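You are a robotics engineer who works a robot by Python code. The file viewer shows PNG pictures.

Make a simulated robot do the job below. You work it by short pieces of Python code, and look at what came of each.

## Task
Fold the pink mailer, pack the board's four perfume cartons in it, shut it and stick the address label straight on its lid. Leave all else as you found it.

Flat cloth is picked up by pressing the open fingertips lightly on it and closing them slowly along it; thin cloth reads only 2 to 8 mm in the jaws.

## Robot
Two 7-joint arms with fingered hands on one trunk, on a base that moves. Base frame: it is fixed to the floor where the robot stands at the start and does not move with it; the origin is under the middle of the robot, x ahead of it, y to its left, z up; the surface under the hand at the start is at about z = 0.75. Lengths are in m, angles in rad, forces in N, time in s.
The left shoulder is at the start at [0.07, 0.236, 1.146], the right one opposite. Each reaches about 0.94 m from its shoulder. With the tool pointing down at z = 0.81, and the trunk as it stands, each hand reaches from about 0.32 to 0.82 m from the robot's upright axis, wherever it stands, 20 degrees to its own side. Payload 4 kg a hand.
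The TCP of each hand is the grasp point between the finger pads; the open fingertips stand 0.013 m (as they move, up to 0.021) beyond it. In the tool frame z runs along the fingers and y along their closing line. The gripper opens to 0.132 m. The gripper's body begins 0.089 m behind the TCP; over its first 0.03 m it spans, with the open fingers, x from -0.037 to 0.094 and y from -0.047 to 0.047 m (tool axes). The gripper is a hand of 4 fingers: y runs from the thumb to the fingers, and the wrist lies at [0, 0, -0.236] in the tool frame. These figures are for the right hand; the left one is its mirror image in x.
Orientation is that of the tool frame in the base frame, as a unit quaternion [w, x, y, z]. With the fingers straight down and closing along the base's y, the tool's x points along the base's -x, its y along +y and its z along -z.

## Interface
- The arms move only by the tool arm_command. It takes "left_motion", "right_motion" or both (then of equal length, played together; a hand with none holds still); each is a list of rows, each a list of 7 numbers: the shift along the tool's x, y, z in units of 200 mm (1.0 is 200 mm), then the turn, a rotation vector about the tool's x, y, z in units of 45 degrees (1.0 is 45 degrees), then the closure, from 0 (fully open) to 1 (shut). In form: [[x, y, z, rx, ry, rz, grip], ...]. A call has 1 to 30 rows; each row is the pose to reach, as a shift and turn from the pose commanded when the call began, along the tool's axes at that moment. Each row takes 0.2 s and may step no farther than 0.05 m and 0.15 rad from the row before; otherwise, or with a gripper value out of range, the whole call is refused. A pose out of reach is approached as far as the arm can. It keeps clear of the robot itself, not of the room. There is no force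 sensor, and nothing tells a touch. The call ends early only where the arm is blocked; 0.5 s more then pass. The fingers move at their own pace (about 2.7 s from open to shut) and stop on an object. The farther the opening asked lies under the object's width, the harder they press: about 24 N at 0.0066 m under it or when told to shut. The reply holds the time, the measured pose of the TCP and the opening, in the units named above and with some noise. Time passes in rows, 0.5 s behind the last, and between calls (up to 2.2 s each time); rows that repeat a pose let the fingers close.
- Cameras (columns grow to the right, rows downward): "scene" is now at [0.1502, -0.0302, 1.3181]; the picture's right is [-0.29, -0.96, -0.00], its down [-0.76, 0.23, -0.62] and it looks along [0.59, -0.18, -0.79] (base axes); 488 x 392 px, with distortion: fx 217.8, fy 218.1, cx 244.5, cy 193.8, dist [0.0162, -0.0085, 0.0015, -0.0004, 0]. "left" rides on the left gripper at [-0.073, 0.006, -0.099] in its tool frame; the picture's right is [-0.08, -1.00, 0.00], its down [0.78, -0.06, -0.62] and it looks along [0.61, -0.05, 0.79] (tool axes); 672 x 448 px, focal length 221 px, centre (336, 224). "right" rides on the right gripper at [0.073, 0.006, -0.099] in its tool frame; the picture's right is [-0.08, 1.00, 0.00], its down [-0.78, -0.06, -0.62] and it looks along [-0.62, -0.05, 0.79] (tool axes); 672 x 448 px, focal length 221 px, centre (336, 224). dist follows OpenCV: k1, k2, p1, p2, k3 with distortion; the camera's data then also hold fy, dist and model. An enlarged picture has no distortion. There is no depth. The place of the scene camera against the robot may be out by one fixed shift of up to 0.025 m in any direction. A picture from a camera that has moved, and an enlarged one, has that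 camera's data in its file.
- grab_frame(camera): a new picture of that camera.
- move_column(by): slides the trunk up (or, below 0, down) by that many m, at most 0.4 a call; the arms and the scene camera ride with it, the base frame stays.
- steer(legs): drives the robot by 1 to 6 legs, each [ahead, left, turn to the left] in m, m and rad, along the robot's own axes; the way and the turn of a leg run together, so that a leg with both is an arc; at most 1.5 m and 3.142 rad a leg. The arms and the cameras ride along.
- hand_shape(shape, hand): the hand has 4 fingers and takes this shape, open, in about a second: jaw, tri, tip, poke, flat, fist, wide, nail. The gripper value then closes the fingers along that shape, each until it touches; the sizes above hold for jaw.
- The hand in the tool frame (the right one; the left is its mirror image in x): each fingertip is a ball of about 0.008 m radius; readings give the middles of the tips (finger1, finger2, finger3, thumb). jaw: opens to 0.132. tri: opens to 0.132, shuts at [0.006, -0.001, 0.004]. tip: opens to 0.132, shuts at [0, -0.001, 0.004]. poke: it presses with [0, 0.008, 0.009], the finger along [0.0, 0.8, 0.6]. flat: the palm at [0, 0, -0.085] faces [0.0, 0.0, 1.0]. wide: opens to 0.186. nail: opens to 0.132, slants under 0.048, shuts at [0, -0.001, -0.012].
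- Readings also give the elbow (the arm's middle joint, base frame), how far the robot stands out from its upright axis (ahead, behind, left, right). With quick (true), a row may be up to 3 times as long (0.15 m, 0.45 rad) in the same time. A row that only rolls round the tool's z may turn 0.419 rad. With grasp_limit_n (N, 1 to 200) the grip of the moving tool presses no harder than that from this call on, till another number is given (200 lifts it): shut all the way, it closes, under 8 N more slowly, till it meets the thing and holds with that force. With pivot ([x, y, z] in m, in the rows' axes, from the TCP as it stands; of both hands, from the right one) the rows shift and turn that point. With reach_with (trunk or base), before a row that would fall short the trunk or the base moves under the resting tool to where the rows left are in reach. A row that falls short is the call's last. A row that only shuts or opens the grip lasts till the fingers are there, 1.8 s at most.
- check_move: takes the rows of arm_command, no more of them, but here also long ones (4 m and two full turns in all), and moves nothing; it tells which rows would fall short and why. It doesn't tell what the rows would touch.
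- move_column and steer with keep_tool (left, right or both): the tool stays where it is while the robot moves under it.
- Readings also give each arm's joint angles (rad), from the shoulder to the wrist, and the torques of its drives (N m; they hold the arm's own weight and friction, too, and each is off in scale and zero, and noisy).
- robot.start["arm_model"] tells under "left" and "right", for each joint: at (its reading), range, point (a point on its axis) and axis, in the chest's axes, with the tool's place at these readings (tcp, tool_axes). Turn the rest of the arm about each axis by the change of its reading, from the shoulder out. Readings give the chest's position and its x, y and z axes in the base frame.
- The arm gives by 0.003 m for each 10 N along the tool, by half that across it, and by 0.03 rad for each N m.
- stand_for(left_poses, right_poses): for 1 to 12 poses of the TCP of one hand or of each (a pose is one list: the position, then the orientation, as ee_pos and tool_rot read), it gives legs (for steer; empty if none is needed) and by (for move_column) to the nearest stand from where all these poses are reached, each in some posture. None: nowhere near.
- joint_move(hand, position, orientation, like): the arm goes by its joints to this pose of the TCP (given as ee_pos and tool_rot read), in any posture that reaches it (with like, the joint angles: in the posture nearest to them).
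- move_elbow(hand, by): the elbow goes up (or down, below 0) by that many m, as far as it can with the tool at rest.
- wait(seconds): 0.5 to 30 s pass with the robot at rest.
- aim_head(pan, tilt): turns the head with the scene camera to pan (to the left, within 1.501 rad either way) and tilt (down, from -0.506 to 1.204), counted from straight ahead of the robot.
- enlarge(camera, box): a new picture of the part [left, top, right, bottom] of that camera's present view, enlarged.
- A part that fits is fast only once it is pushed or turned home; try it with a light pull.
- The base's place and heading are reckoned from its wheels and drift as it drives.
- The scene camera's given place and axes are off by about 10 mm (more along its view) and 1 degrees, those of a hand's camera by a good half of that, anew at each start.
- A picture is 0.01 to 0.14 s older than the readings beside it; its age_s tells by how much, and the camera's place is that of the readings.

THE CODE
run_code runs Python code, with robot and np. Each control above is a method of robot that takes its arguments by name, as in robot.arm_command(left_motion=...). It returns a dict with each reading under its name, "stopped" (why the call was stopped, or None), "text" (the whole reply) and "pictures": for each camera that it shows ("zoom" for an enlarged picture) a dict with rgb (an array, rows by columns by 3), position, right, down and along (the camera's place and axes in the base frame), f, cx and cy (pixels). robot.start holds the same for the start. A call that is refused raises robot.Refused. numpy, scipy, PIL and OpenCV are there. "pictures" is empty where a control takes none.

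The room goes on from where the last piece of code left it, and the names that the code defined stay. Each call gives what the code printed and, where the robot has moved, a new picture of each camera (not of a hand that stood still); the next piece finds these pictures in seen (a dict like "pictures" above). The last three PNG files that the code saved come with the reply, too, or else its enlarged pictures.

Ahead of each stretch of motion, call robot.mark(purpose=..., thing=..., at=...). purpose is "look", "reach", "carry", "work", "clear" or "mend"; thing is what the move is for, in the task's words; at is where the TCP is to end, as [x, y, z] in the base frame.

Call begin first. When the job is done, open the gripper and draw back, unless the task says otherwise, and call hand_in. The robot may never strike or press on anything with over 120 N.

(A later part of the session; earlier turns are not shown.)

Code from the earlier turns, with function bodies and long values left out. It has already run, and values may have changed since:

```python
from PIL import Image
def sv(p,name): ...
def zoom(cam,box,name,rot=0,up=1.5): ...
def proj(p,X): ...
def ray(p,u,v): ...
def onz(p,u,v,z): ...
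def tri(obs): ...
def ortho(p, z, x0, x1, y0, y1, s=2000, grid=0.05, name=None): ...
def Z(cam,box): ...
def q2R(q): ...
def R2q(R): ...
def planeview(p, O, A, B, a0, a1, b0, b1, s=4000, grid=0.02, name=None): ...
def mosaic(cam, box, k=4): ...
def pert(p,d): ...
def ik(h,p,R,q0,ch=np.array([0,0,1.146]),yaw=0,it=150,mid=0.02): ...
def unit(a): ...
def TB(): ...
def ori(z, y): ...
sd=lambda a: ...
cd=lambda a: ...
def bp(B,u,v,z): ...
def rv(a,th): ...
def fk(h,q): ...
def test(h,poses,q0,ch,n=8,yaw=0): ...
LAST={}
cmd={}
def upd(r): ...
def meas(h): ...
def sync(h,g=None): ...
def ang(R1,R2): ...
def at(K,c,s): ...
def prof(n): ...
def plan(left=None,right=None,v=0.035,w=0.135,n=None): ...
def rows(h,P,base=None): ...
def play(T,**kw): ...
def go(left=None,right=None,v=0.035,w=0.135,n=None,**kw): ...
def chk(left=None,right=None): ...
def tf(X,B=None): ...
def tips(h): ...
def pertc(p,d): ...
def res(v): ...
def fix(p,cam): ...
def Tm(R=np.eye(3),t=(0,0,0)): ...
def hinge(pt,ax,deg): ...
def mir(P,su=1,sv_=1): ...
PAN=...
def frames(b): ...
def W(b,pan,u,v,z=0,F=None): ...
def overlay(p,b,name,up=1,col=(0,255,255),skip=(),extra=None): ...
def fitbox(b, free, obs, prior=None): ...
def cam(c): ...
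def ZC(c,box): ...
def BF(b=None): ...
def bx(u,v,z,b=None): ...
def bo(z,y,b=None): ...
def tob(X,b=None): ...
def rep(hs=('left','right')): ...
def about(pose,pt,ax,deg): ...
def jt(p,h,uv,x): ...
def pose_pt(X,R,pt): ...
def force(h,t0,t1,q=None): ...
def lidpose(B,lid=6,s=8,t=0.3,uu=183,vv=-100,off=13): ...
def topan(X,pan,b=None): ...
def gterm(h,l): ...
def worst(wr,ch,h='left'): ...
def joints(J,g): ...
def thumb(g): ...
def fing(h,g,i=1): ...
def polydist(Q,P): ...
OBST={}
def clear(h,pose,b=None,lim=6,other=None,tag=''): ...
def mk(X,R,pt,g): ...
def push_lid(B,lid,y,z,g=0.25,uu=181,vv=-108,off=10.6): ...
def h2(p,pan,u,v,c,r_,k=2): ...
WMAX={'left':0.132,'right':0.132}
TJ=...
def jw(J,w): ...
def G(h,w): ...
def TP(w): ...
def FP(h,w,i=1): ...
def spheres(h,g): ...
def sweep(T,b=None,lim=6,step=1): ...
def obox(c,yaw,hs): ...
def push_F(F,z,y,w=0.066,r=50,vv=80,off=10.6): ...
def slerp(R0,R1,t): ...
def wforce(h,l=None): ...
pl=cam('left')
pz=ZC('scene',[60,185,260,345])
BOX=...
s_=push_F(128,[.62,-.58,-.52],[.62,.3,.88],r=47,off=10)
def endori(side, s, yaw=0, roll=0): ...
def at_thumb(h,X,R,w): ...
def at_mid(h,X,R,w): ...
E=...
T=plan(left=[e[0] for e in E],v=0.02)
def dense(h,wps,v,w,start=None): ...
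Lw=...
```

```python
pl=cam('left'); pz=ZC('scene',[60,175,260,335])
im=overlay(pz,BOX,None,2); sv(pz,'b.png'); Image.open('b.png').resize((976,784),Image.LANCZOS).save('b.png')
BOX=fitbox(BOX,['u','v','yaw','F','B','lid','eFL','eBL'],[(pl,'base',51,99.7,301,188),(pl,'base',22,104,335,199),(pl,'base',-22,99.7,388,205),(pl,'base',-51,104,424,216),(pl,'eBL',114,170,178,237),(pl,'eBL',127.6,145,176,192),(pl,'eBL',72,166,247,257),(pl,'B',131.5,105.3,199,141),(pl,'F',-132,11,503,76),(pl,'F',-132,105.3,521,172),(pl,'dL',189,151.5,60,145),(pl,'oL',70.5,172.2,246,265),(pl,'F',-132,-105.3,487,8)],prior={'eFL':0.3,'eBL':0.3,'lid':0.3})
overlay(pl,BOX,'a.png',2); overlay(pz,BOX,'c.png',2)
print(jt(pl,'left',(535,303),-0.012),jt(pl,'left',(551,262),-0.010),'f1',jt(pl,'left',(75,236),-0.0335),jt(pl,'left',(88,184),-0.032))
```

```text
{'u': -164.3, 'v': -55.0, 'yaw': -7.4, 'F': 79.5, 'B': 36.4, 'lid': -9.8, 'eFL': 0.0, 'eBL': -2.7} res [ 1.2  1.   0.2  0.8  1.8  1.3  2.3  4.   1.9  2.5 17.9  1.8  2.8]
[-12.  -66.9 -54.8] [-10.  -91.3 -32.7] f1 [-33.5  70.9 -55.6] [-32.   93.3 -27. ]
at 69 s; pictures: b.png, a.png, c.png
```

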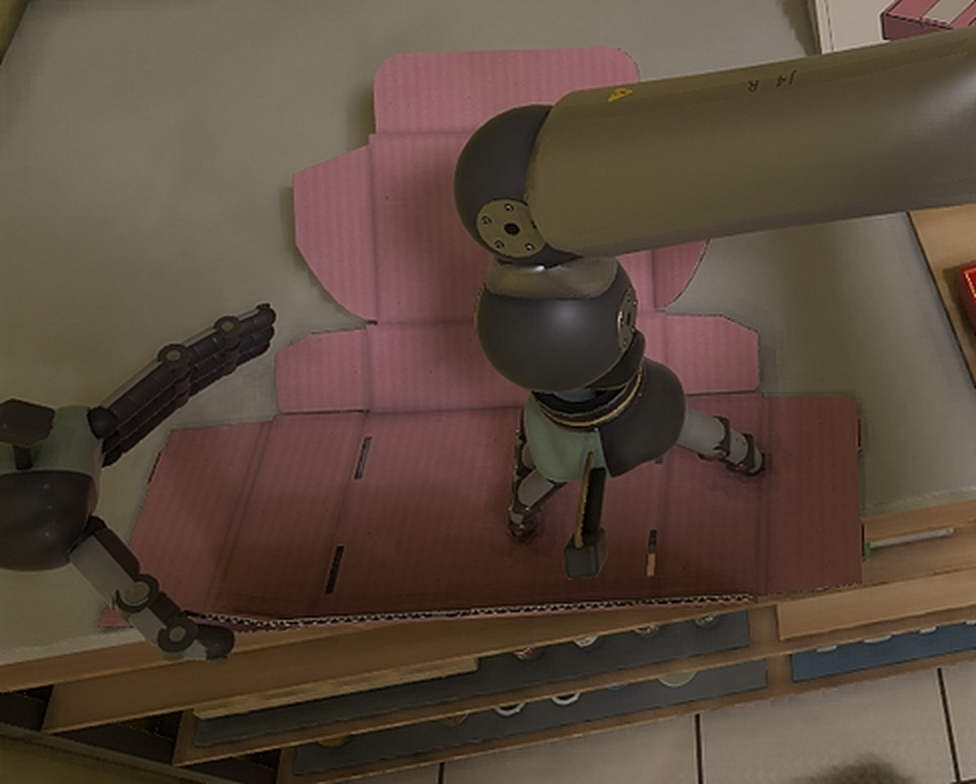

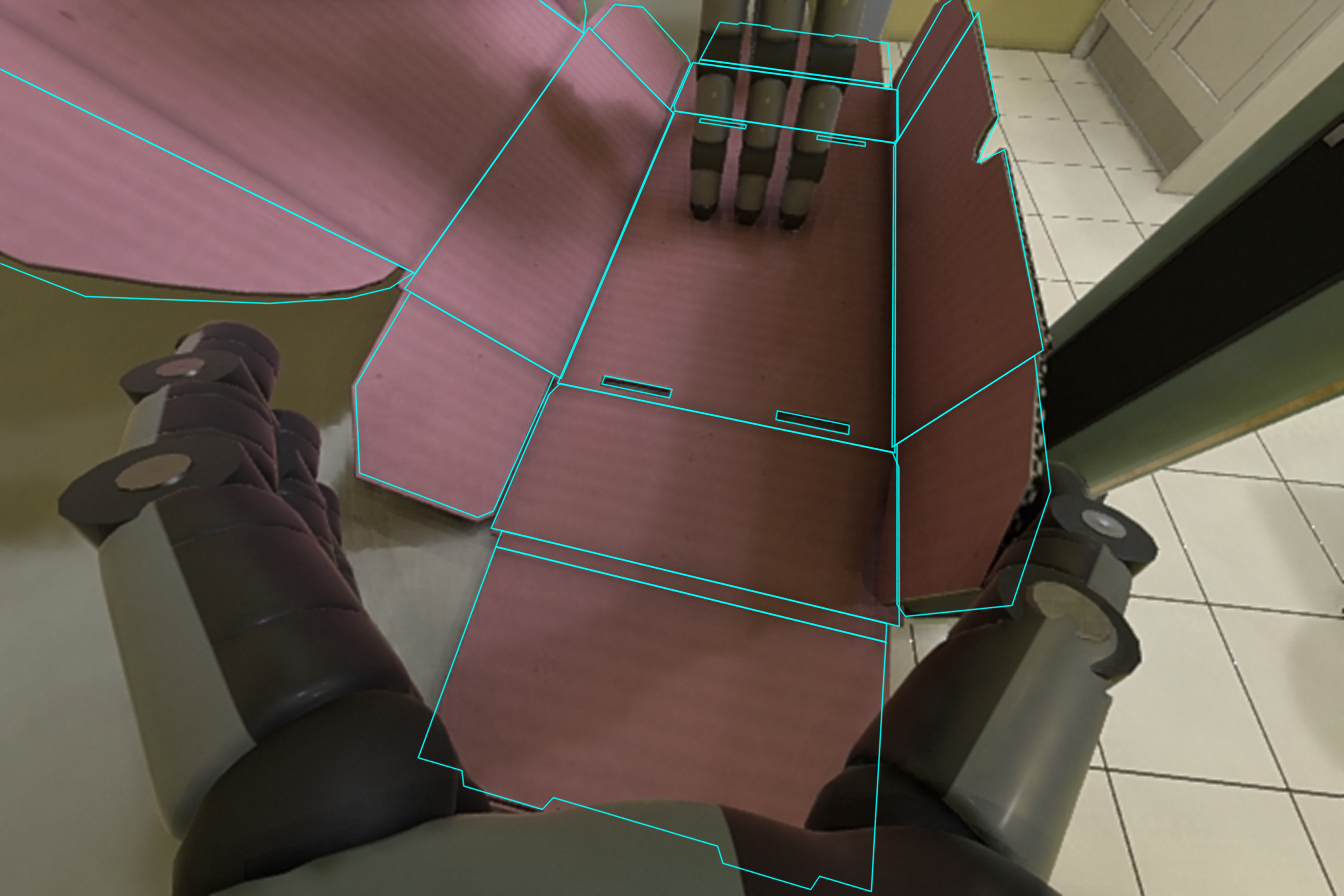

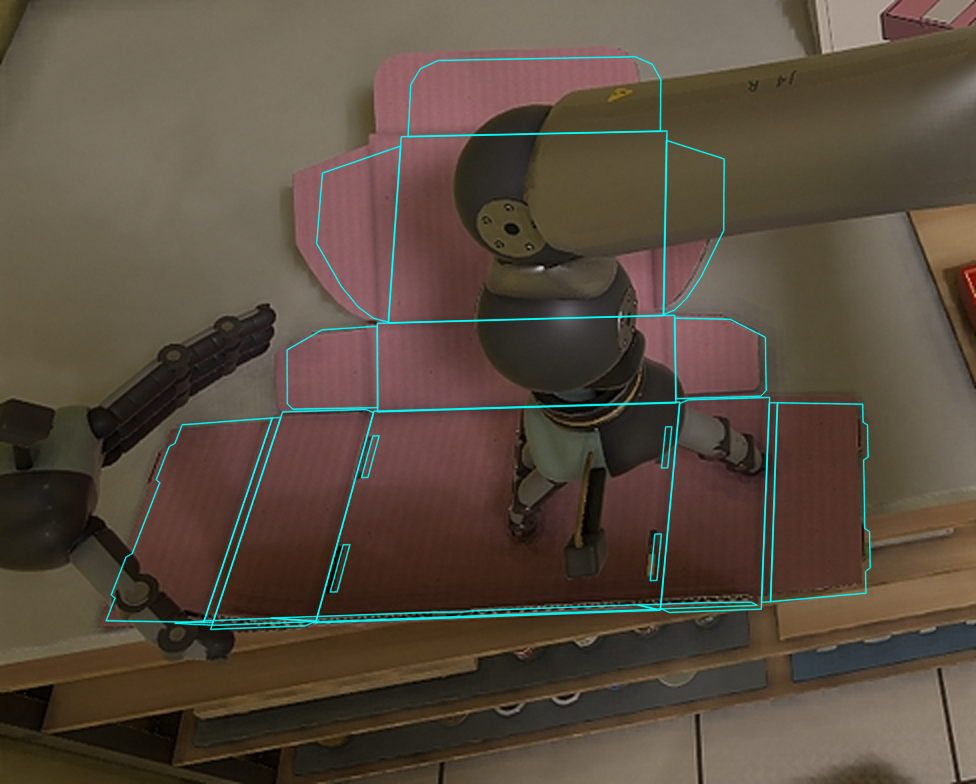

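```python
BOX=fitbox(dict(BOX,eFL=6,eBL=0,lid=0),['u','v','yaw','B','lid'],[h2(pz,'iL',63.3,239.2,169,431),h2(pz,'iR',63.3,-239.2,858,397),h2(pz,'iR',-63.3,-239.2,861,583),h2(pz,'base',51,104,363,437),h2(pz,'base',-51,99.7,335,592),h2(pz,'lid',266,97.5,370,134),h2(pz,'dL',240,151.5,293,175),h2(pz,'eBL',114,170,276,352),h2(pz,'eBR',114,-170,758,335),h2(pz,'B',131.5,105.3,366,324)])
BOX['v']-=1.5; BOX['yaw']-=0.3
Lw=[at_thumb('left',(-78,138,38),endori(1,23,11,-2),0.186),at_thumb('left',(-75,143,38),endori(1,22,0,-2),0.186)]
T=plan(left=Lw,v=0.012,w=0.06); sweep(T,dict(BOX,F=85,eFL=25),lim=8); chk(left=Lw)
```

```text
{'u': -162.8, 'v': -51.5, 'yaw': -6.3, 'B': 37.6, 'lid': 1.6} res [2.1 1.3 0.4 1.2 1.5 0.7 0.2 1.  1.6 0.7]
L0 [16, 147, 37] 
L1 [24, 147, 30] thm-eFL:5 f3T-table:5
L2 [25, 143, 30] thm-eFL:3 f2d-eBL:7 f3T-table:5
L3 [26, 139, 30] thm-eFL:1 f2d-eBL:5 f3T-table:4
L4 [27, 134, 30] thm-eFL:-0 f2d-eBL:2 f3m-eBL:3 f1T-dL:5 f3T-table:4
L5 [27, 132, 30] thm-eFL:-1 f2d-eBL:1 f3m-eBL:1 f1T-dL:1 f3T-table:4
every row is in reach
left fingertips at the last pose, as now bent (base frame): [[0.591, 0.146, 0.806], [0.594, 0.154, 0.784], [0.598, 0.164, 0.764], [0.4, 0.201, 0.791]]
at 69 s; pictures: scene
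```

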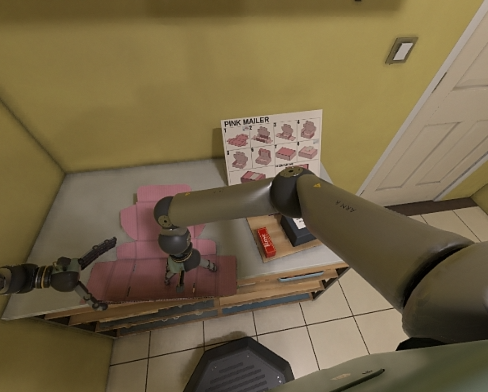

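```python
Lw=[at_thumb('left',(-76,140,37),endori(1,23,11,-2),0.186),at_thumb('left',(-72,147,37),endori(1,22,0,-2),0.186)]
robot.mark(purpose='reach',thing='pink mailer (both left ears)',at=[float(x) for x in Lw[-1][0]])
r=go(left=Lw,v=0.012,w=0.06); rep(['left'])
BOX.update(F=85,eFL=25)
pl=cam('left'); overlay(pl,BOX,'a.png',2); overlay(ZC('scene',[50,205,170,325]),BOX,'b.png',2)
```

```text
left t=70.3 tcp(box) [ 29.5 135.6  28.9] err [-0.5 -0.5 -0.2] rot [ 0.08 -0.09 -0.12] w 0.1848 elb [0.3   0.262 1.106] q [ 0.87  0.44 -2.04  0.2  -0.04  1.69  2.21]
   tool [[-23.4, 101.3, -11.9], [-0.3, 102.0, -12.3], [23.4, 100.1, -10.6], [-0.1, -102.8, -16.6]]
   box [[131.5, 138.8, 52.1], [131.5, 147.9, 30.9], [128.9, 155.2, 8.4], [-73.2, 149.9, 38.2]] tq [21.9, 7.03, 3.59, -2.28, 0.53, 0.63, 0.25]
at 70 s; pictures: scene, left, a.png, b.png
```

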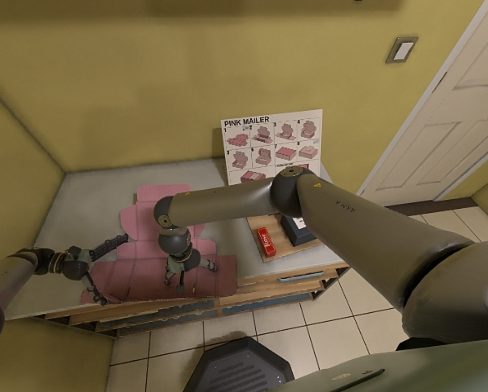

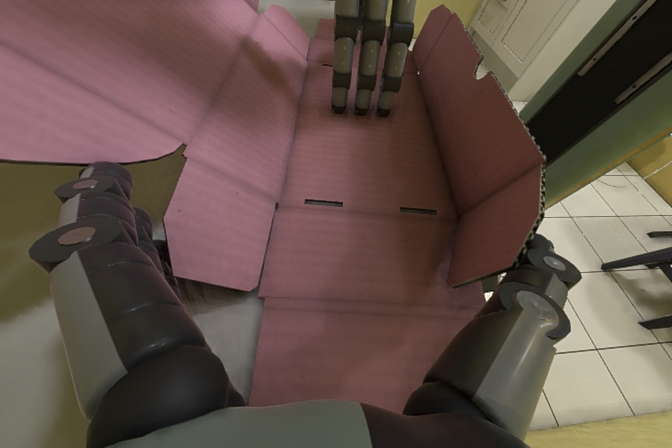

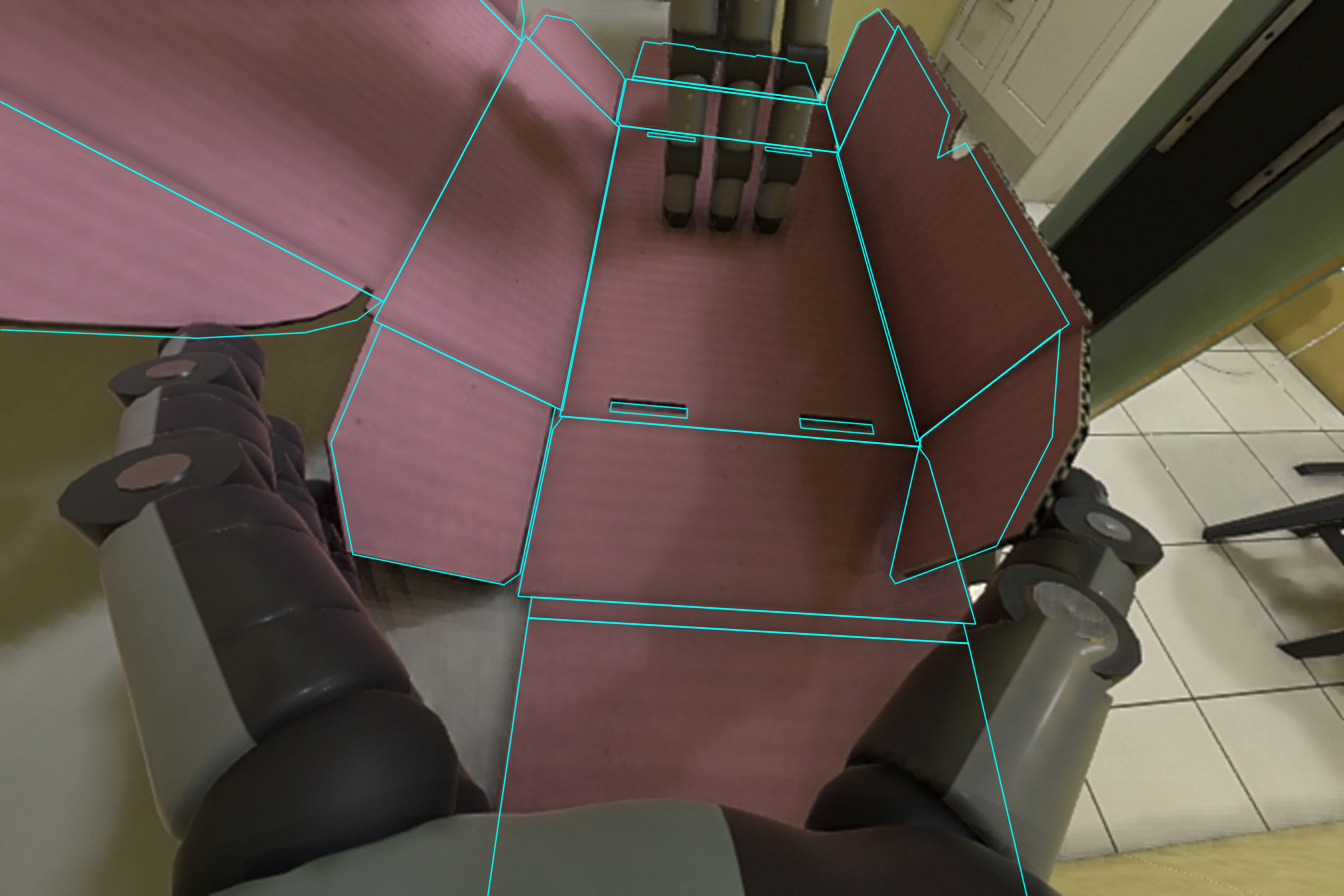

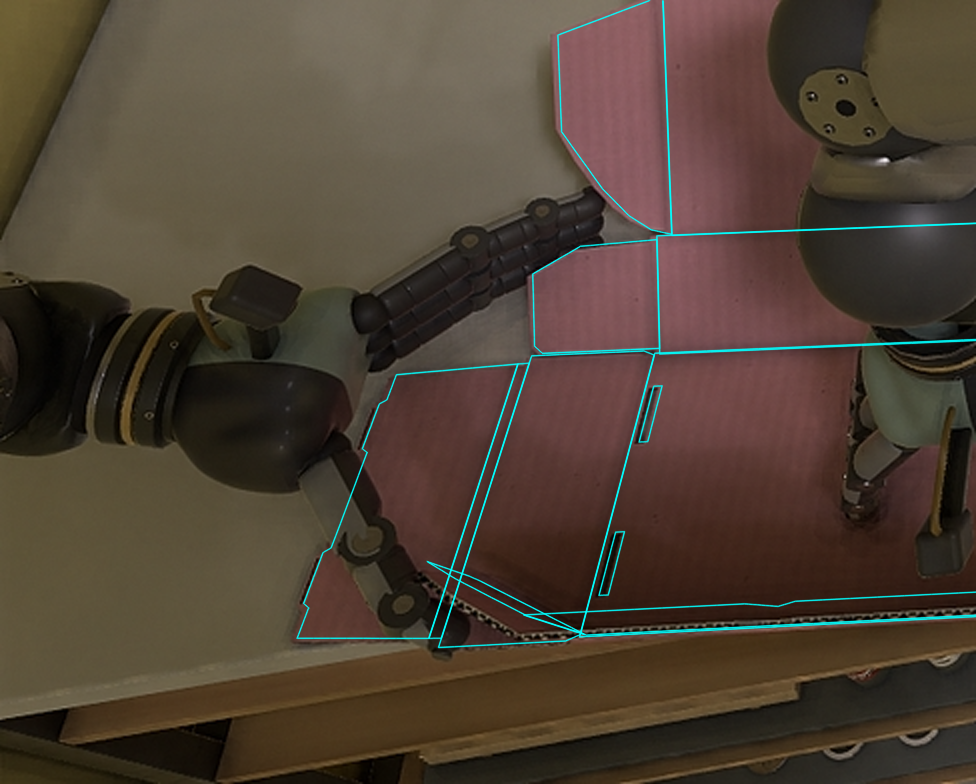

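```python
Re=endori(1,24,0,0)
Lw=[at_mid('left',(12,146,37),endori(1,23,0,-1),0.135),at_mid('left',(3,143,42),Re,0.095),at_mid('left',(0,134,43),Re,0.076)]
robot.mark(purpose='work',thing='pink mailer (fold the left ears in)',at=[float(x) for x in at_mid('left',(0,90,44),Re,0.076)[0]])
r=go(left=Lw,v=0.012,w=0.06); rep(['left'])
BOX.update(F=72,eFL=62,B=65,eBL=62)
pl=cam('left'); overlay(pl,BOX,'a.png',2); overlay(ZC('scene',[50,205,170,325]),BOX,'b.png',2)
```

```text
left t=73.2 tcp(box) [ -0.2 137.2  45.5] err [-0.3 -0.9  0.7] rot [ 0.11 -0.24 -0.36] w 0.1533 elb [0.291 0.348 1.173] q [ 1.06  0.72 -2.17  0.78  0.    1.4   2.19]
   tool [[-23.2, 79.1, 1.1], [0.1, 83.9, -2.2], [22.5, 78.5, 2.1], [0.7, -79.5, -0.3]]
   box [[78.8, 126.2, 66.5], [83.7, 138.7, 46.6], [78.4, 144.0, 24.4], [-79.7, 138.2, 44.7]] tq [20.67, 5.18, 5.79, -0.53, 0.7, 1.0, 0.21]
at 74 s; pictures: scene, left, a.png, b.png
```

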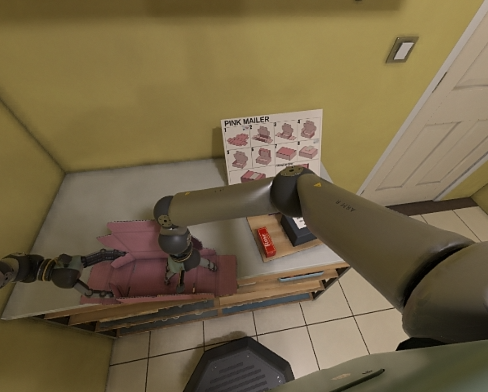

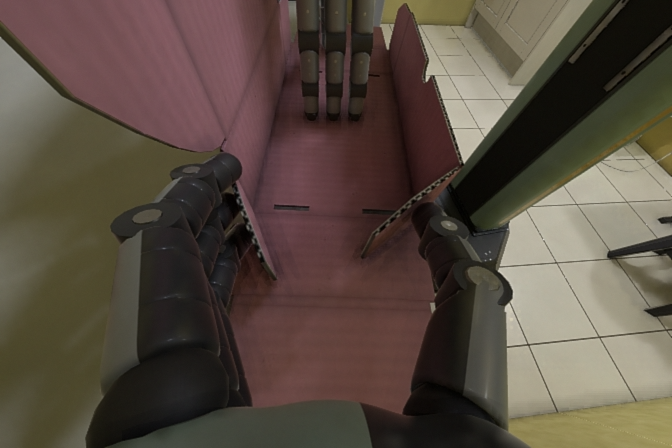

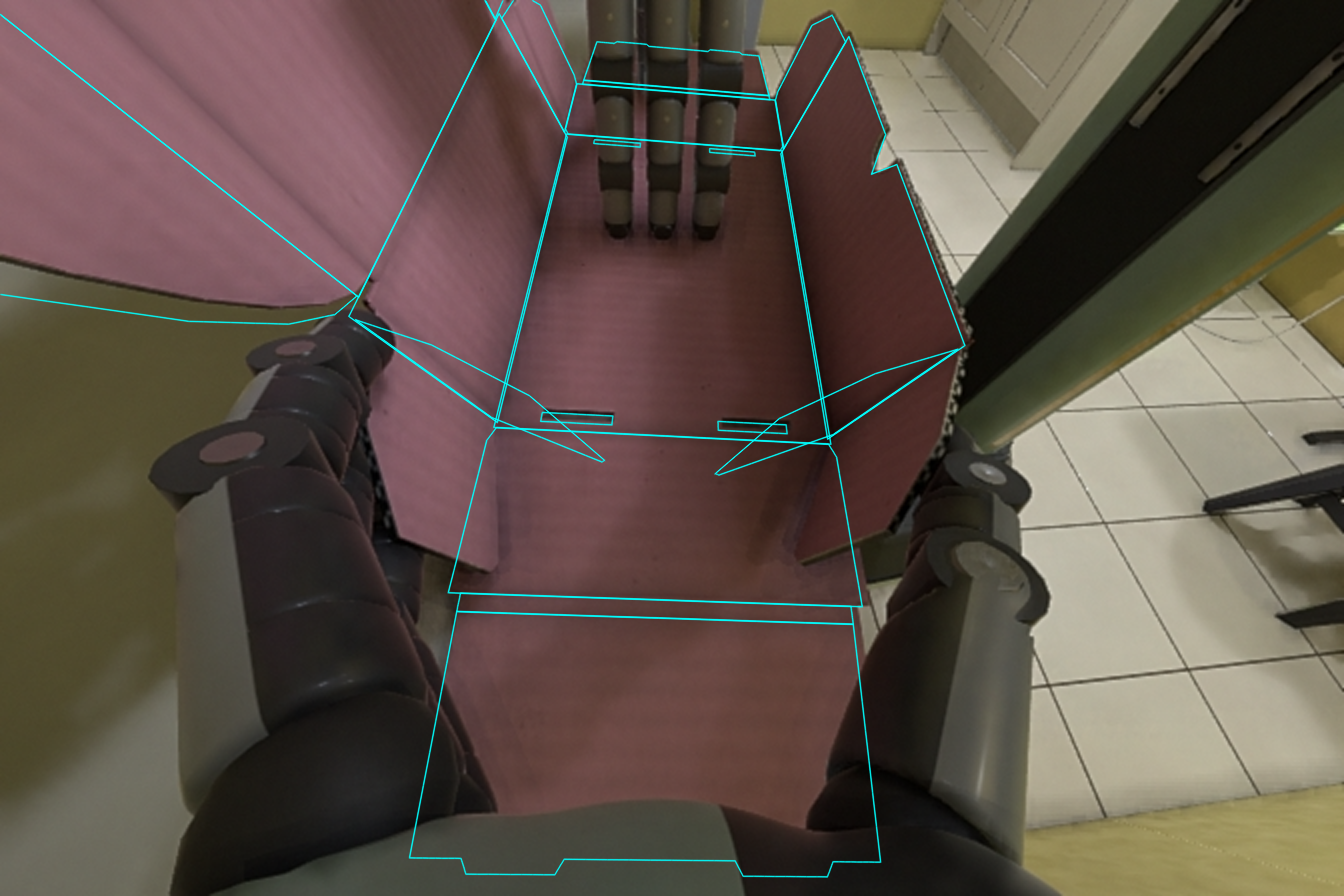

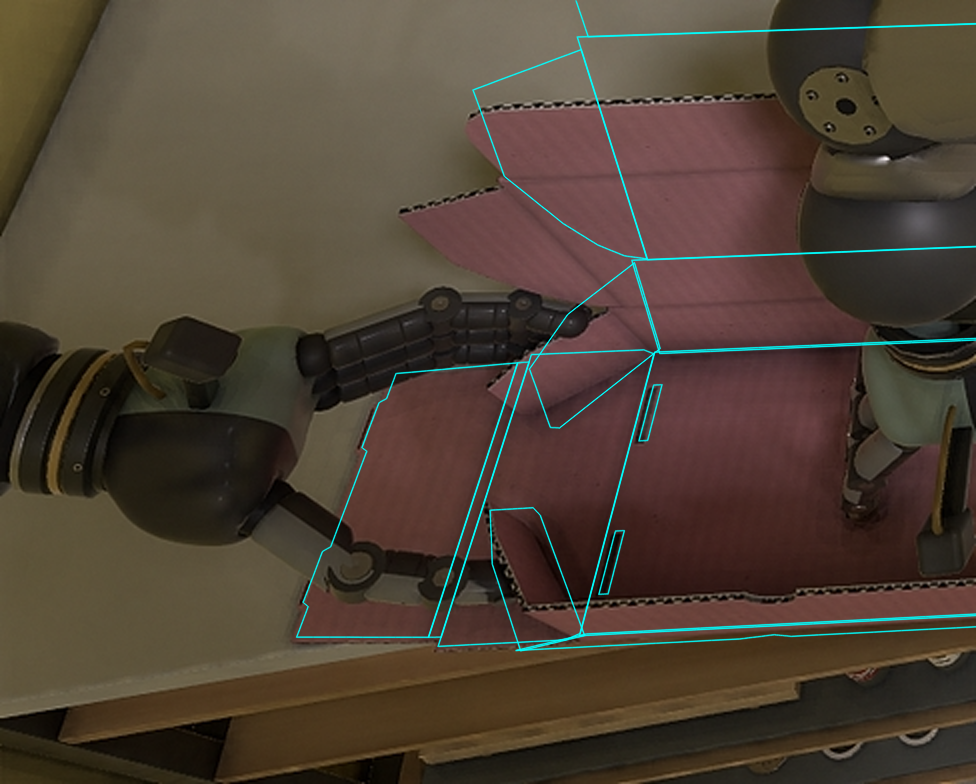

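```python
import inspect
print(rep.__doc__)
print(BOX)
print({h:(cmd[h][0],cmd[h][2]) for h in cmd})
p=ZC('scene',[60,175,260,335])
sv(p,'s1.png') if False else None
```

```text
None
{'u': -162.8, 'v': -53.0, 'yaw': -6.6, 'pitch': 0, 'z': 0, 'B': 65, 'lid': 1.6, 'dR': 30.6, 'tuck': 2.1, 'dL': 2.3, 'F': 72, 'eFL': 62, 'eBL': 62}
{'left': (array([0.46950229, 0.18005836, 0.79743031]), np.float64(0.5913978494623656)), 'right': (array([ 0.42624418, -0.04678017,  0.7566    ]), np.float64(0.0))}
(p, name)
at 75 s; pictures: 221_zoom.png
```

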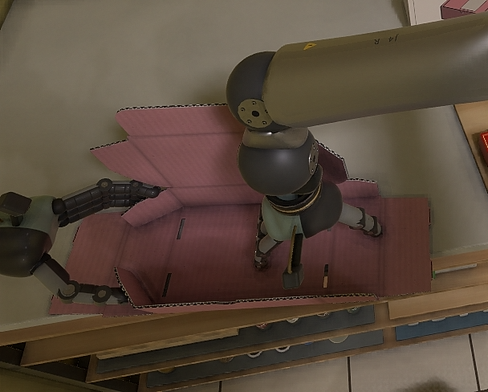

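```python
from PIL import Image
pl=cam('left'); pr=cam('right'); ps=cam('scene')
Image.fromarray(pl['rgb']).resize((1344,896),Image.LANCZOS).save('l.png')
Image.fromarray(pr['rgb']).resize((1344,896),Image.LANCZOS).save('r.png')
Image.fromarray(ps['rgb']).resize((976,784),Image.LANCZOS).save('s.png')
print(LAST.keys())
```

```text
dict_keys(['stopped', 'time', 'left_ee_pos', 'left_tool_rot', 'left_grip_width', 'left_shape', 'left_fingertips', 'left_joint angles', 'left_joint torques', 'left_elbow', 'right_ee_pos', 'right_tool_rot', 'right_grip_width', 'right_shape', 'right_fingertips', 'right_joint angles', 'right_joint torques', 'right_elbow', 'trunk travel left (down, up)', 'robot x, y, heading', 'stands out', 'chest position', 'chest axes', 'head pan, tilt', "left joints allow a turn about the tool's z of", "right joints allow a turn about the tool's z of"])
at 75 s; pictures: l.png, r.png, s.png
```

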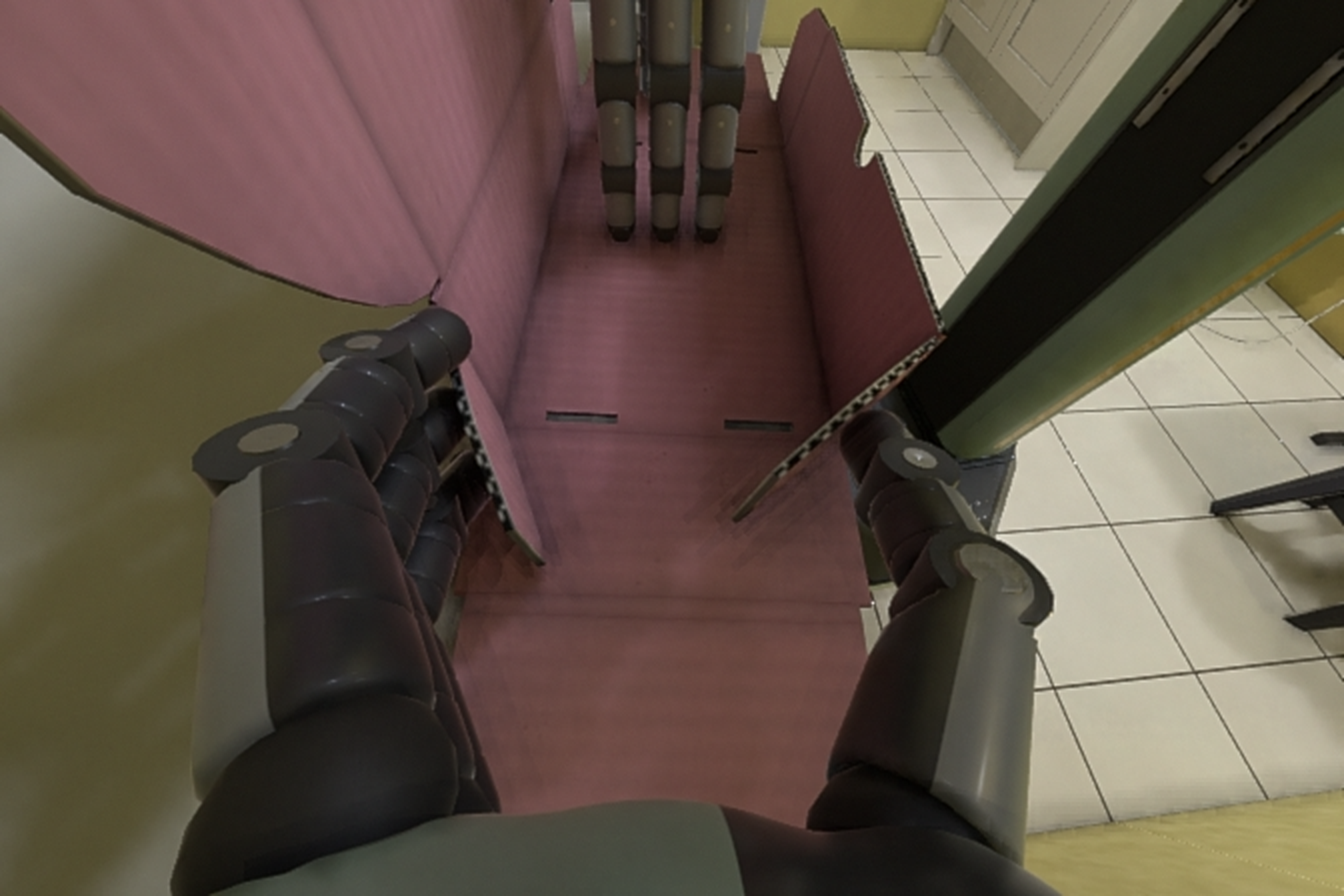

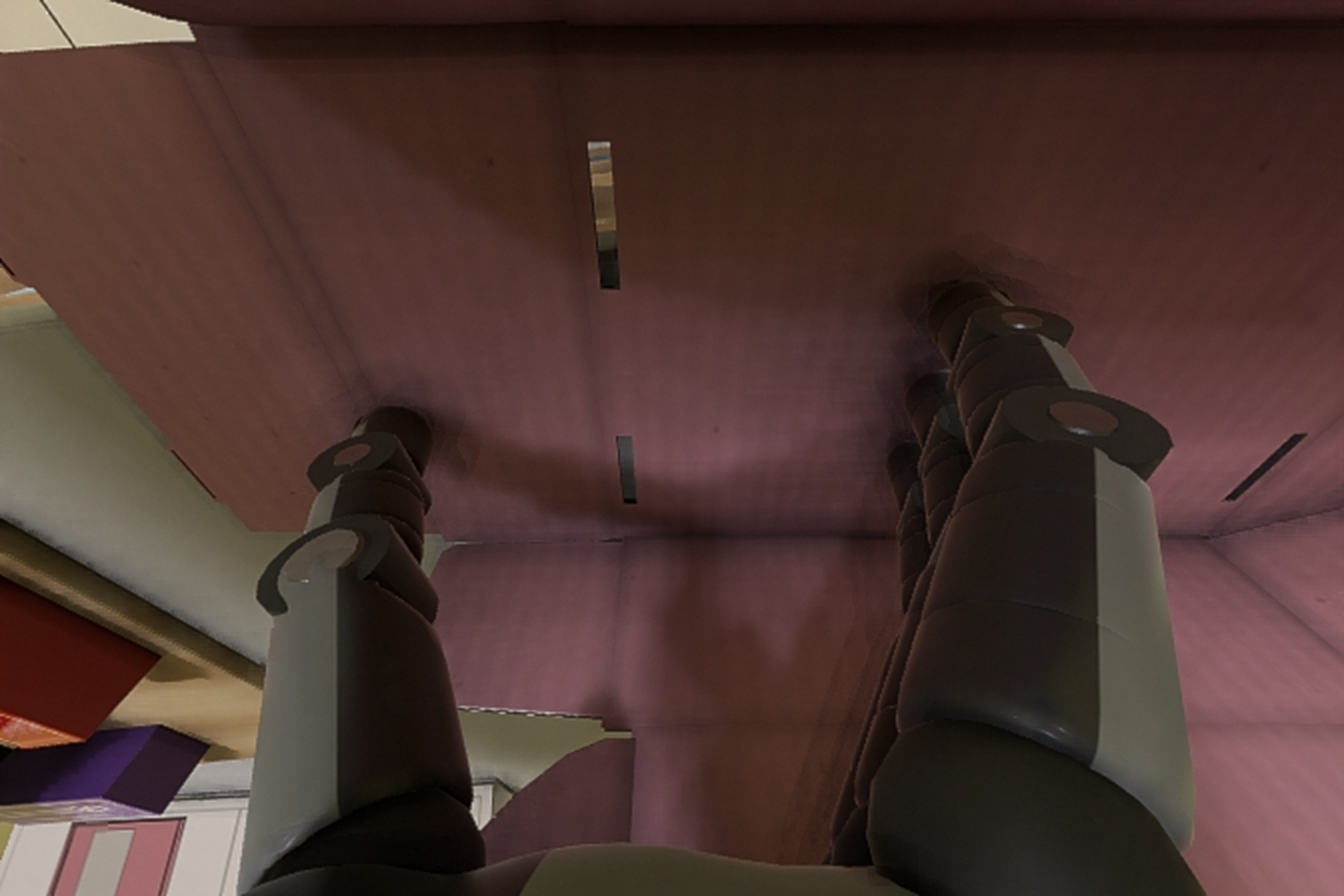

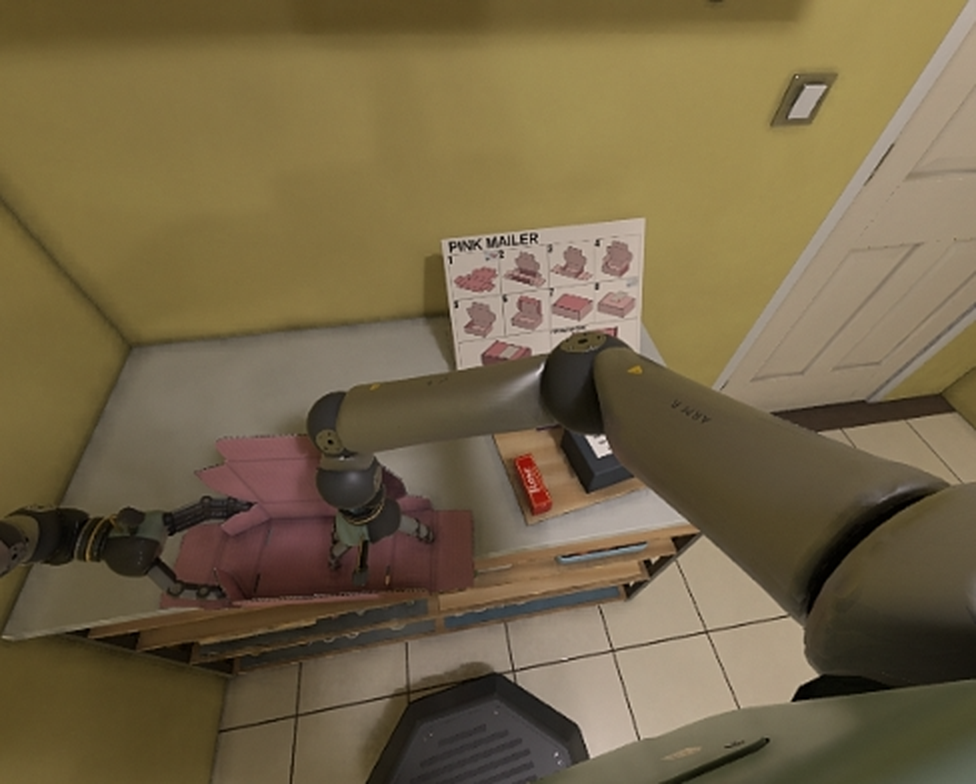

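```python
r=robot.grab_frame(camera='left'); print([k for k in r.keys()]); print(r['text'][:1500])
for n,v in PAN.items(): print(n,v[0],v[1],v[2],np.round(np.array(v[3]),1).tolist())
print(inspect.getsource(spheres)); print(OBST)
print(TJ.keys() if hasattr(TJ,'keys') else type(TJ))
```

```text
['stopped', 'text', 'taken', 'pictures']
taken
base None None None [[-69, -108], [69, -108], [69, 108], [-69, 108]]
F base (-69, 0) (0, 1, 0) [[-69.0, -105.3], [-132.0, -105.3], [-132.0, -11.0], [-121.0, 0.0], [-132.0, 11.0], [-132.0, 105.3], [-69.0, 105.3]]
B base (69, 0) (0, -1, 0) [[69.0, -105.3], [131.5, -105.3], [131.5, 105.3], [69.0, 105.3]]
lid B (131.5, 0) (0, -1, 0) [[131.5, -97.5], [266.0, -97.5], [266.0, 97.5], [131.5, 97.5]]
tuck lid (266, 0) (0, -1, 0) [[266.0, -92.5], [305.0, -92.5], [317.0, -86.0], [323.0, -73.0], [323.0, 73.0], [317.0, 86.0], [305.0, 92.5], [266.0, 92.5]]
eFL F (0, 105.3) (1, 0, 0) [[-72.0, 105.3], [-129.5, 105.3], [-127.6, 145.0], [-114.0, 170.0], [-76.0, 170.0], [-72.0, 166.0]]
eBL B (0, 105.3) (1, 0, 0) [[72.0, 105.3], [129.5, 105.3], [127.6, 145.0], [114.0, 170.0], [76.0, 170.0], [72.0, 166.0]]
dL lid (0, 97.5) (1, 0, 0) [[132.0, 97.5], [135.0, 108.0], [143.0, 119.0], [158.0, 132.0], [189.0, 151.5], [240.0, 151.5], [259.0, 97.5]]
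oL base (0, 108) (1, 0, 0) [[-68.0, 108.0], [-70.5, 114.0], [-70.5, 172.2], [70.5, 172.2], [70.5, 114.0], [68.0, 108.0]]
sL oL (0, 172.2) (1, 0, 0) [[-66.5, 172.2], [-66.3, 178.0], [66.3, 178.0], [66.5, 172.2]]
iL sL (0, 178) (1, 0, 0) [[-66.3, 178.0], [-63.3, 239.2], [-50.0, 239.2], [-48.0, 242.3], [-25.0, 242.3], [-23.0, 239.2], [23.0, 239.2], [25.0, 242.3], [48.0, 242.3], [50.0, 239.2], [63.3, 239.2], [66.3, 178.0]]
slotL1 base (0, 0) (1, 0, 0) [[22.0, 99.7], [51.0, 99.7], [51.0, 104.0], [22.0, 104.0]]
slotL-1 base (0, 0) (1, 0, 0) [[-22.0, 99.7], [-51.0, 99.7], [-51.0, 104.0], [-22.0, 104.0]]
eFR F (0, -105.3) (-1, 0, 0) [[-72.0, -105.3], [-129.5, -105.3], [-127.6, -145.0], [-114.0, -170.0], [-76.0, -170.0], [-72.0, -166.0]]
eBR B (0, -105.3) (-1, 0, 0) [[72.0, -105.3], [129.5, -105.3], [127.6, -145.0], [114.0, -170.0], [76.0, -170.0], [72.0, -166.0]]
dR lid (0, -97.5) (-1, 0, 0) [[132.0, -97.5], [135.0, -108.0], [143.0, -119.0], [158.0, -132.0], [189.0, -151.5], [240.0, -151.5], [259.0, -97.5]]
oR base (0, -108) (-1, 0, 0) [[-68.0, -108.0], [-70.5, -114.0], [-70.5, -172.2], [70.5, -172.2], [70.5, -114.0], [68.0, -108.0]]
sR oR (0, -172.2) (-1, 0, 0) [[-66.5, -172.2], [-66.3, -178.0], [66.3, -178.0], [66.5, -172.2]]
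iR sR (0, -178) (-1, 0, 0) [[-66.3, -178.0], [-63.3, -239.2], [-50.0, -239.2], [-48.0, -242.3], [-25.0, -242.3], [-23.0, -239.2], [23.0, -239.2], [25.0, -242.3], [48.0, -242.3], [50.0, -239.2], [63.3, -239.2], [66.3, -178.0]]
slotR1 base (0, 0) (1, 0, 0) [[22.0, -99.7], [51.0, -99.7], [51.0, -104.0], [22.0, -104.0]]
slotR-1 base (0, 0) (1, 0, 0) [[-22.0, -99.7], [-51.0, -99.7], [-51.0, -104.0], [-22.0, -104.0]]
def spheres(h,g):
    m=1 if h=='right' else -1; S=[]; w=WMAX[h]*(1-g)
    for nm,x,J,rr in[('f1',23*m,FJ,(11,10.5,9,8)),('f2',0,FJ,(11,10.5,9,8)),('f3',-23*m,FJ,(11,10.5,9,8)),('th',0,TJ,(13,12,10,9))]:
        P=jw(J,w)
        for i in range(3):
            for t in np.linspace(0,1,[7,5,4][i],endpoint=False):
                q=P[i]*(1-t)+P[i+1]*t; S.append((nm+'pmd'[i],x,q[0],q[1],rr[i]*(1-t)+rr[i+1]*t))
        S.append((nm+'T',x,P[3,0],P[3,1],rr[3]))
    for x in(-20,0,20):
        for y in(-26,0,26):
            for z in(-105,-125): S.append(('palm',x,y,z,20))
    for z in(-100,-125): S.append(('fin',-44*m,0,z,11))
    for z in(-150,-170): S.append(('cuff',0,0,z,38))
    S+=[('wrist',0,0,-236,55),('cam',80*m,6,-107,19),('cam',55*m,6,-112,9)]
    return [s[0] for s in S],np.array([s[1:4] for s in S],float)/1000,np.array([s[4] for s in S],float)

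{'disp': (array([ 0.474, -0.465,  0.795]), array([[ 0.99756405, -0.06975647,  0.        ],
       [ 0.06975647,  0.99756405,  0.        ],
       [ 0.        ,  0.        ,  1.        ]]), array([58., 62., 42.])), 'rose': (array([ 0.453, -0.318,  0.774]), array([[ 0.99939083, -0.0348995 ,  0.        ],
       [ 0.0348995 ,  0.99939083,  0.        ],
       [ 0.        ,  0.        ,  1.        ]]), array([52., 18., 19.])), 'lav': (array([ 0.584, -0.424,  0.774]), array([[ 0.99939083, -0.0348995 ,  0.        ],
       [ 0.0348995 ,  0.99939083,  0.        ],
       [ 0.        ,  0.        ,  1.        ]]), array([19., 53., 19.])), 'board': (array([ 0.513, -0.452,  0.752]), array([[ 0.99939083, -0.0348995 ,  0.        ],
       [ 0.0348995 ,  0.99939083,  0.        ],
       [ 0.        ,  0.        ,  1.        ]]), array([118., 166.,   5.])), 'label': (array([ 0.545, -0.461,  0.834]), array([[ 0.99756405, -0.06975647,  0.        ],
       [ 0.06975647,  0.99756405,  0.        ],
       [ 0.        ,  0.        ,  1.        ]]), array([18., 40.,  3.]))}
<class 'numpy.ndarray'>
at 75 s; pictures: none, as the robot has not moved
```

```python
obs=[h2(pl,'base',51,99.7,546,410),h2(pl,'base',22,99.7,618,413),h2(pl,'base',22,104,617,423),h2(pl,'base',51,104,546,420),
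h2(pl,'base',-22,99.7,724,420),h2(pl,'base',-51,99.7,792,423),h2(pl,'base',-51,104,793,432),h2(pl,'base',-22,104,724,430),
h2(pl,'F',-132,105.3,941,335),h2(pl,'F',-121,0,861,163),h2(pl,'eFL',-76,170,735,520),h2(pl,'eBL',76,170,543,565),h2(pl,'eBL',114,170,510,528),h2(pl,'B',131.5,97.5,438,285),
h2(pr,'base',-51,-104,588,142),h2(pr,'base',-51,-99.7,610,142),h2(pr,'base',-22,-99.7,619,288),h2(pr,'base',-22,-104,600,289),
h2(pr,'base',22,-104,616,436),h2(pr,'base',51,-99.7,636,503),h2(pr,'base',51,104,1307,434) if False else h2(pr,'base',22,-99.7,632,436)]
b=fitbox(dict(BOX,F=88,B=88,eFL=40,eBL=35),['u','v','yaw','F','B','eFL','eBL'],obs)
overlay(pl,b,'l.png',2); overlay(pr,b,'r.png',2); p=ZC('scene',[60,175,260,335]); overlay(p,b,'s.png',2)
```

```text
{'u': -162.6, 'v': -54.1, 'yaw': -6.7, 'F': 81.6, 'B': 87.2, 'eFL': 48.2, 'eBL': 25.8} res [2.1 2.1 1.5 1.2 1.5 1.7 1.7 0.9 2.8 3.6 2.  1.2 0.9 2.8 1.5 1.7 1.1 0.4
 1.3 1.8 2.2]
at 75 s; pictures: l.png, r.png, s.png
```

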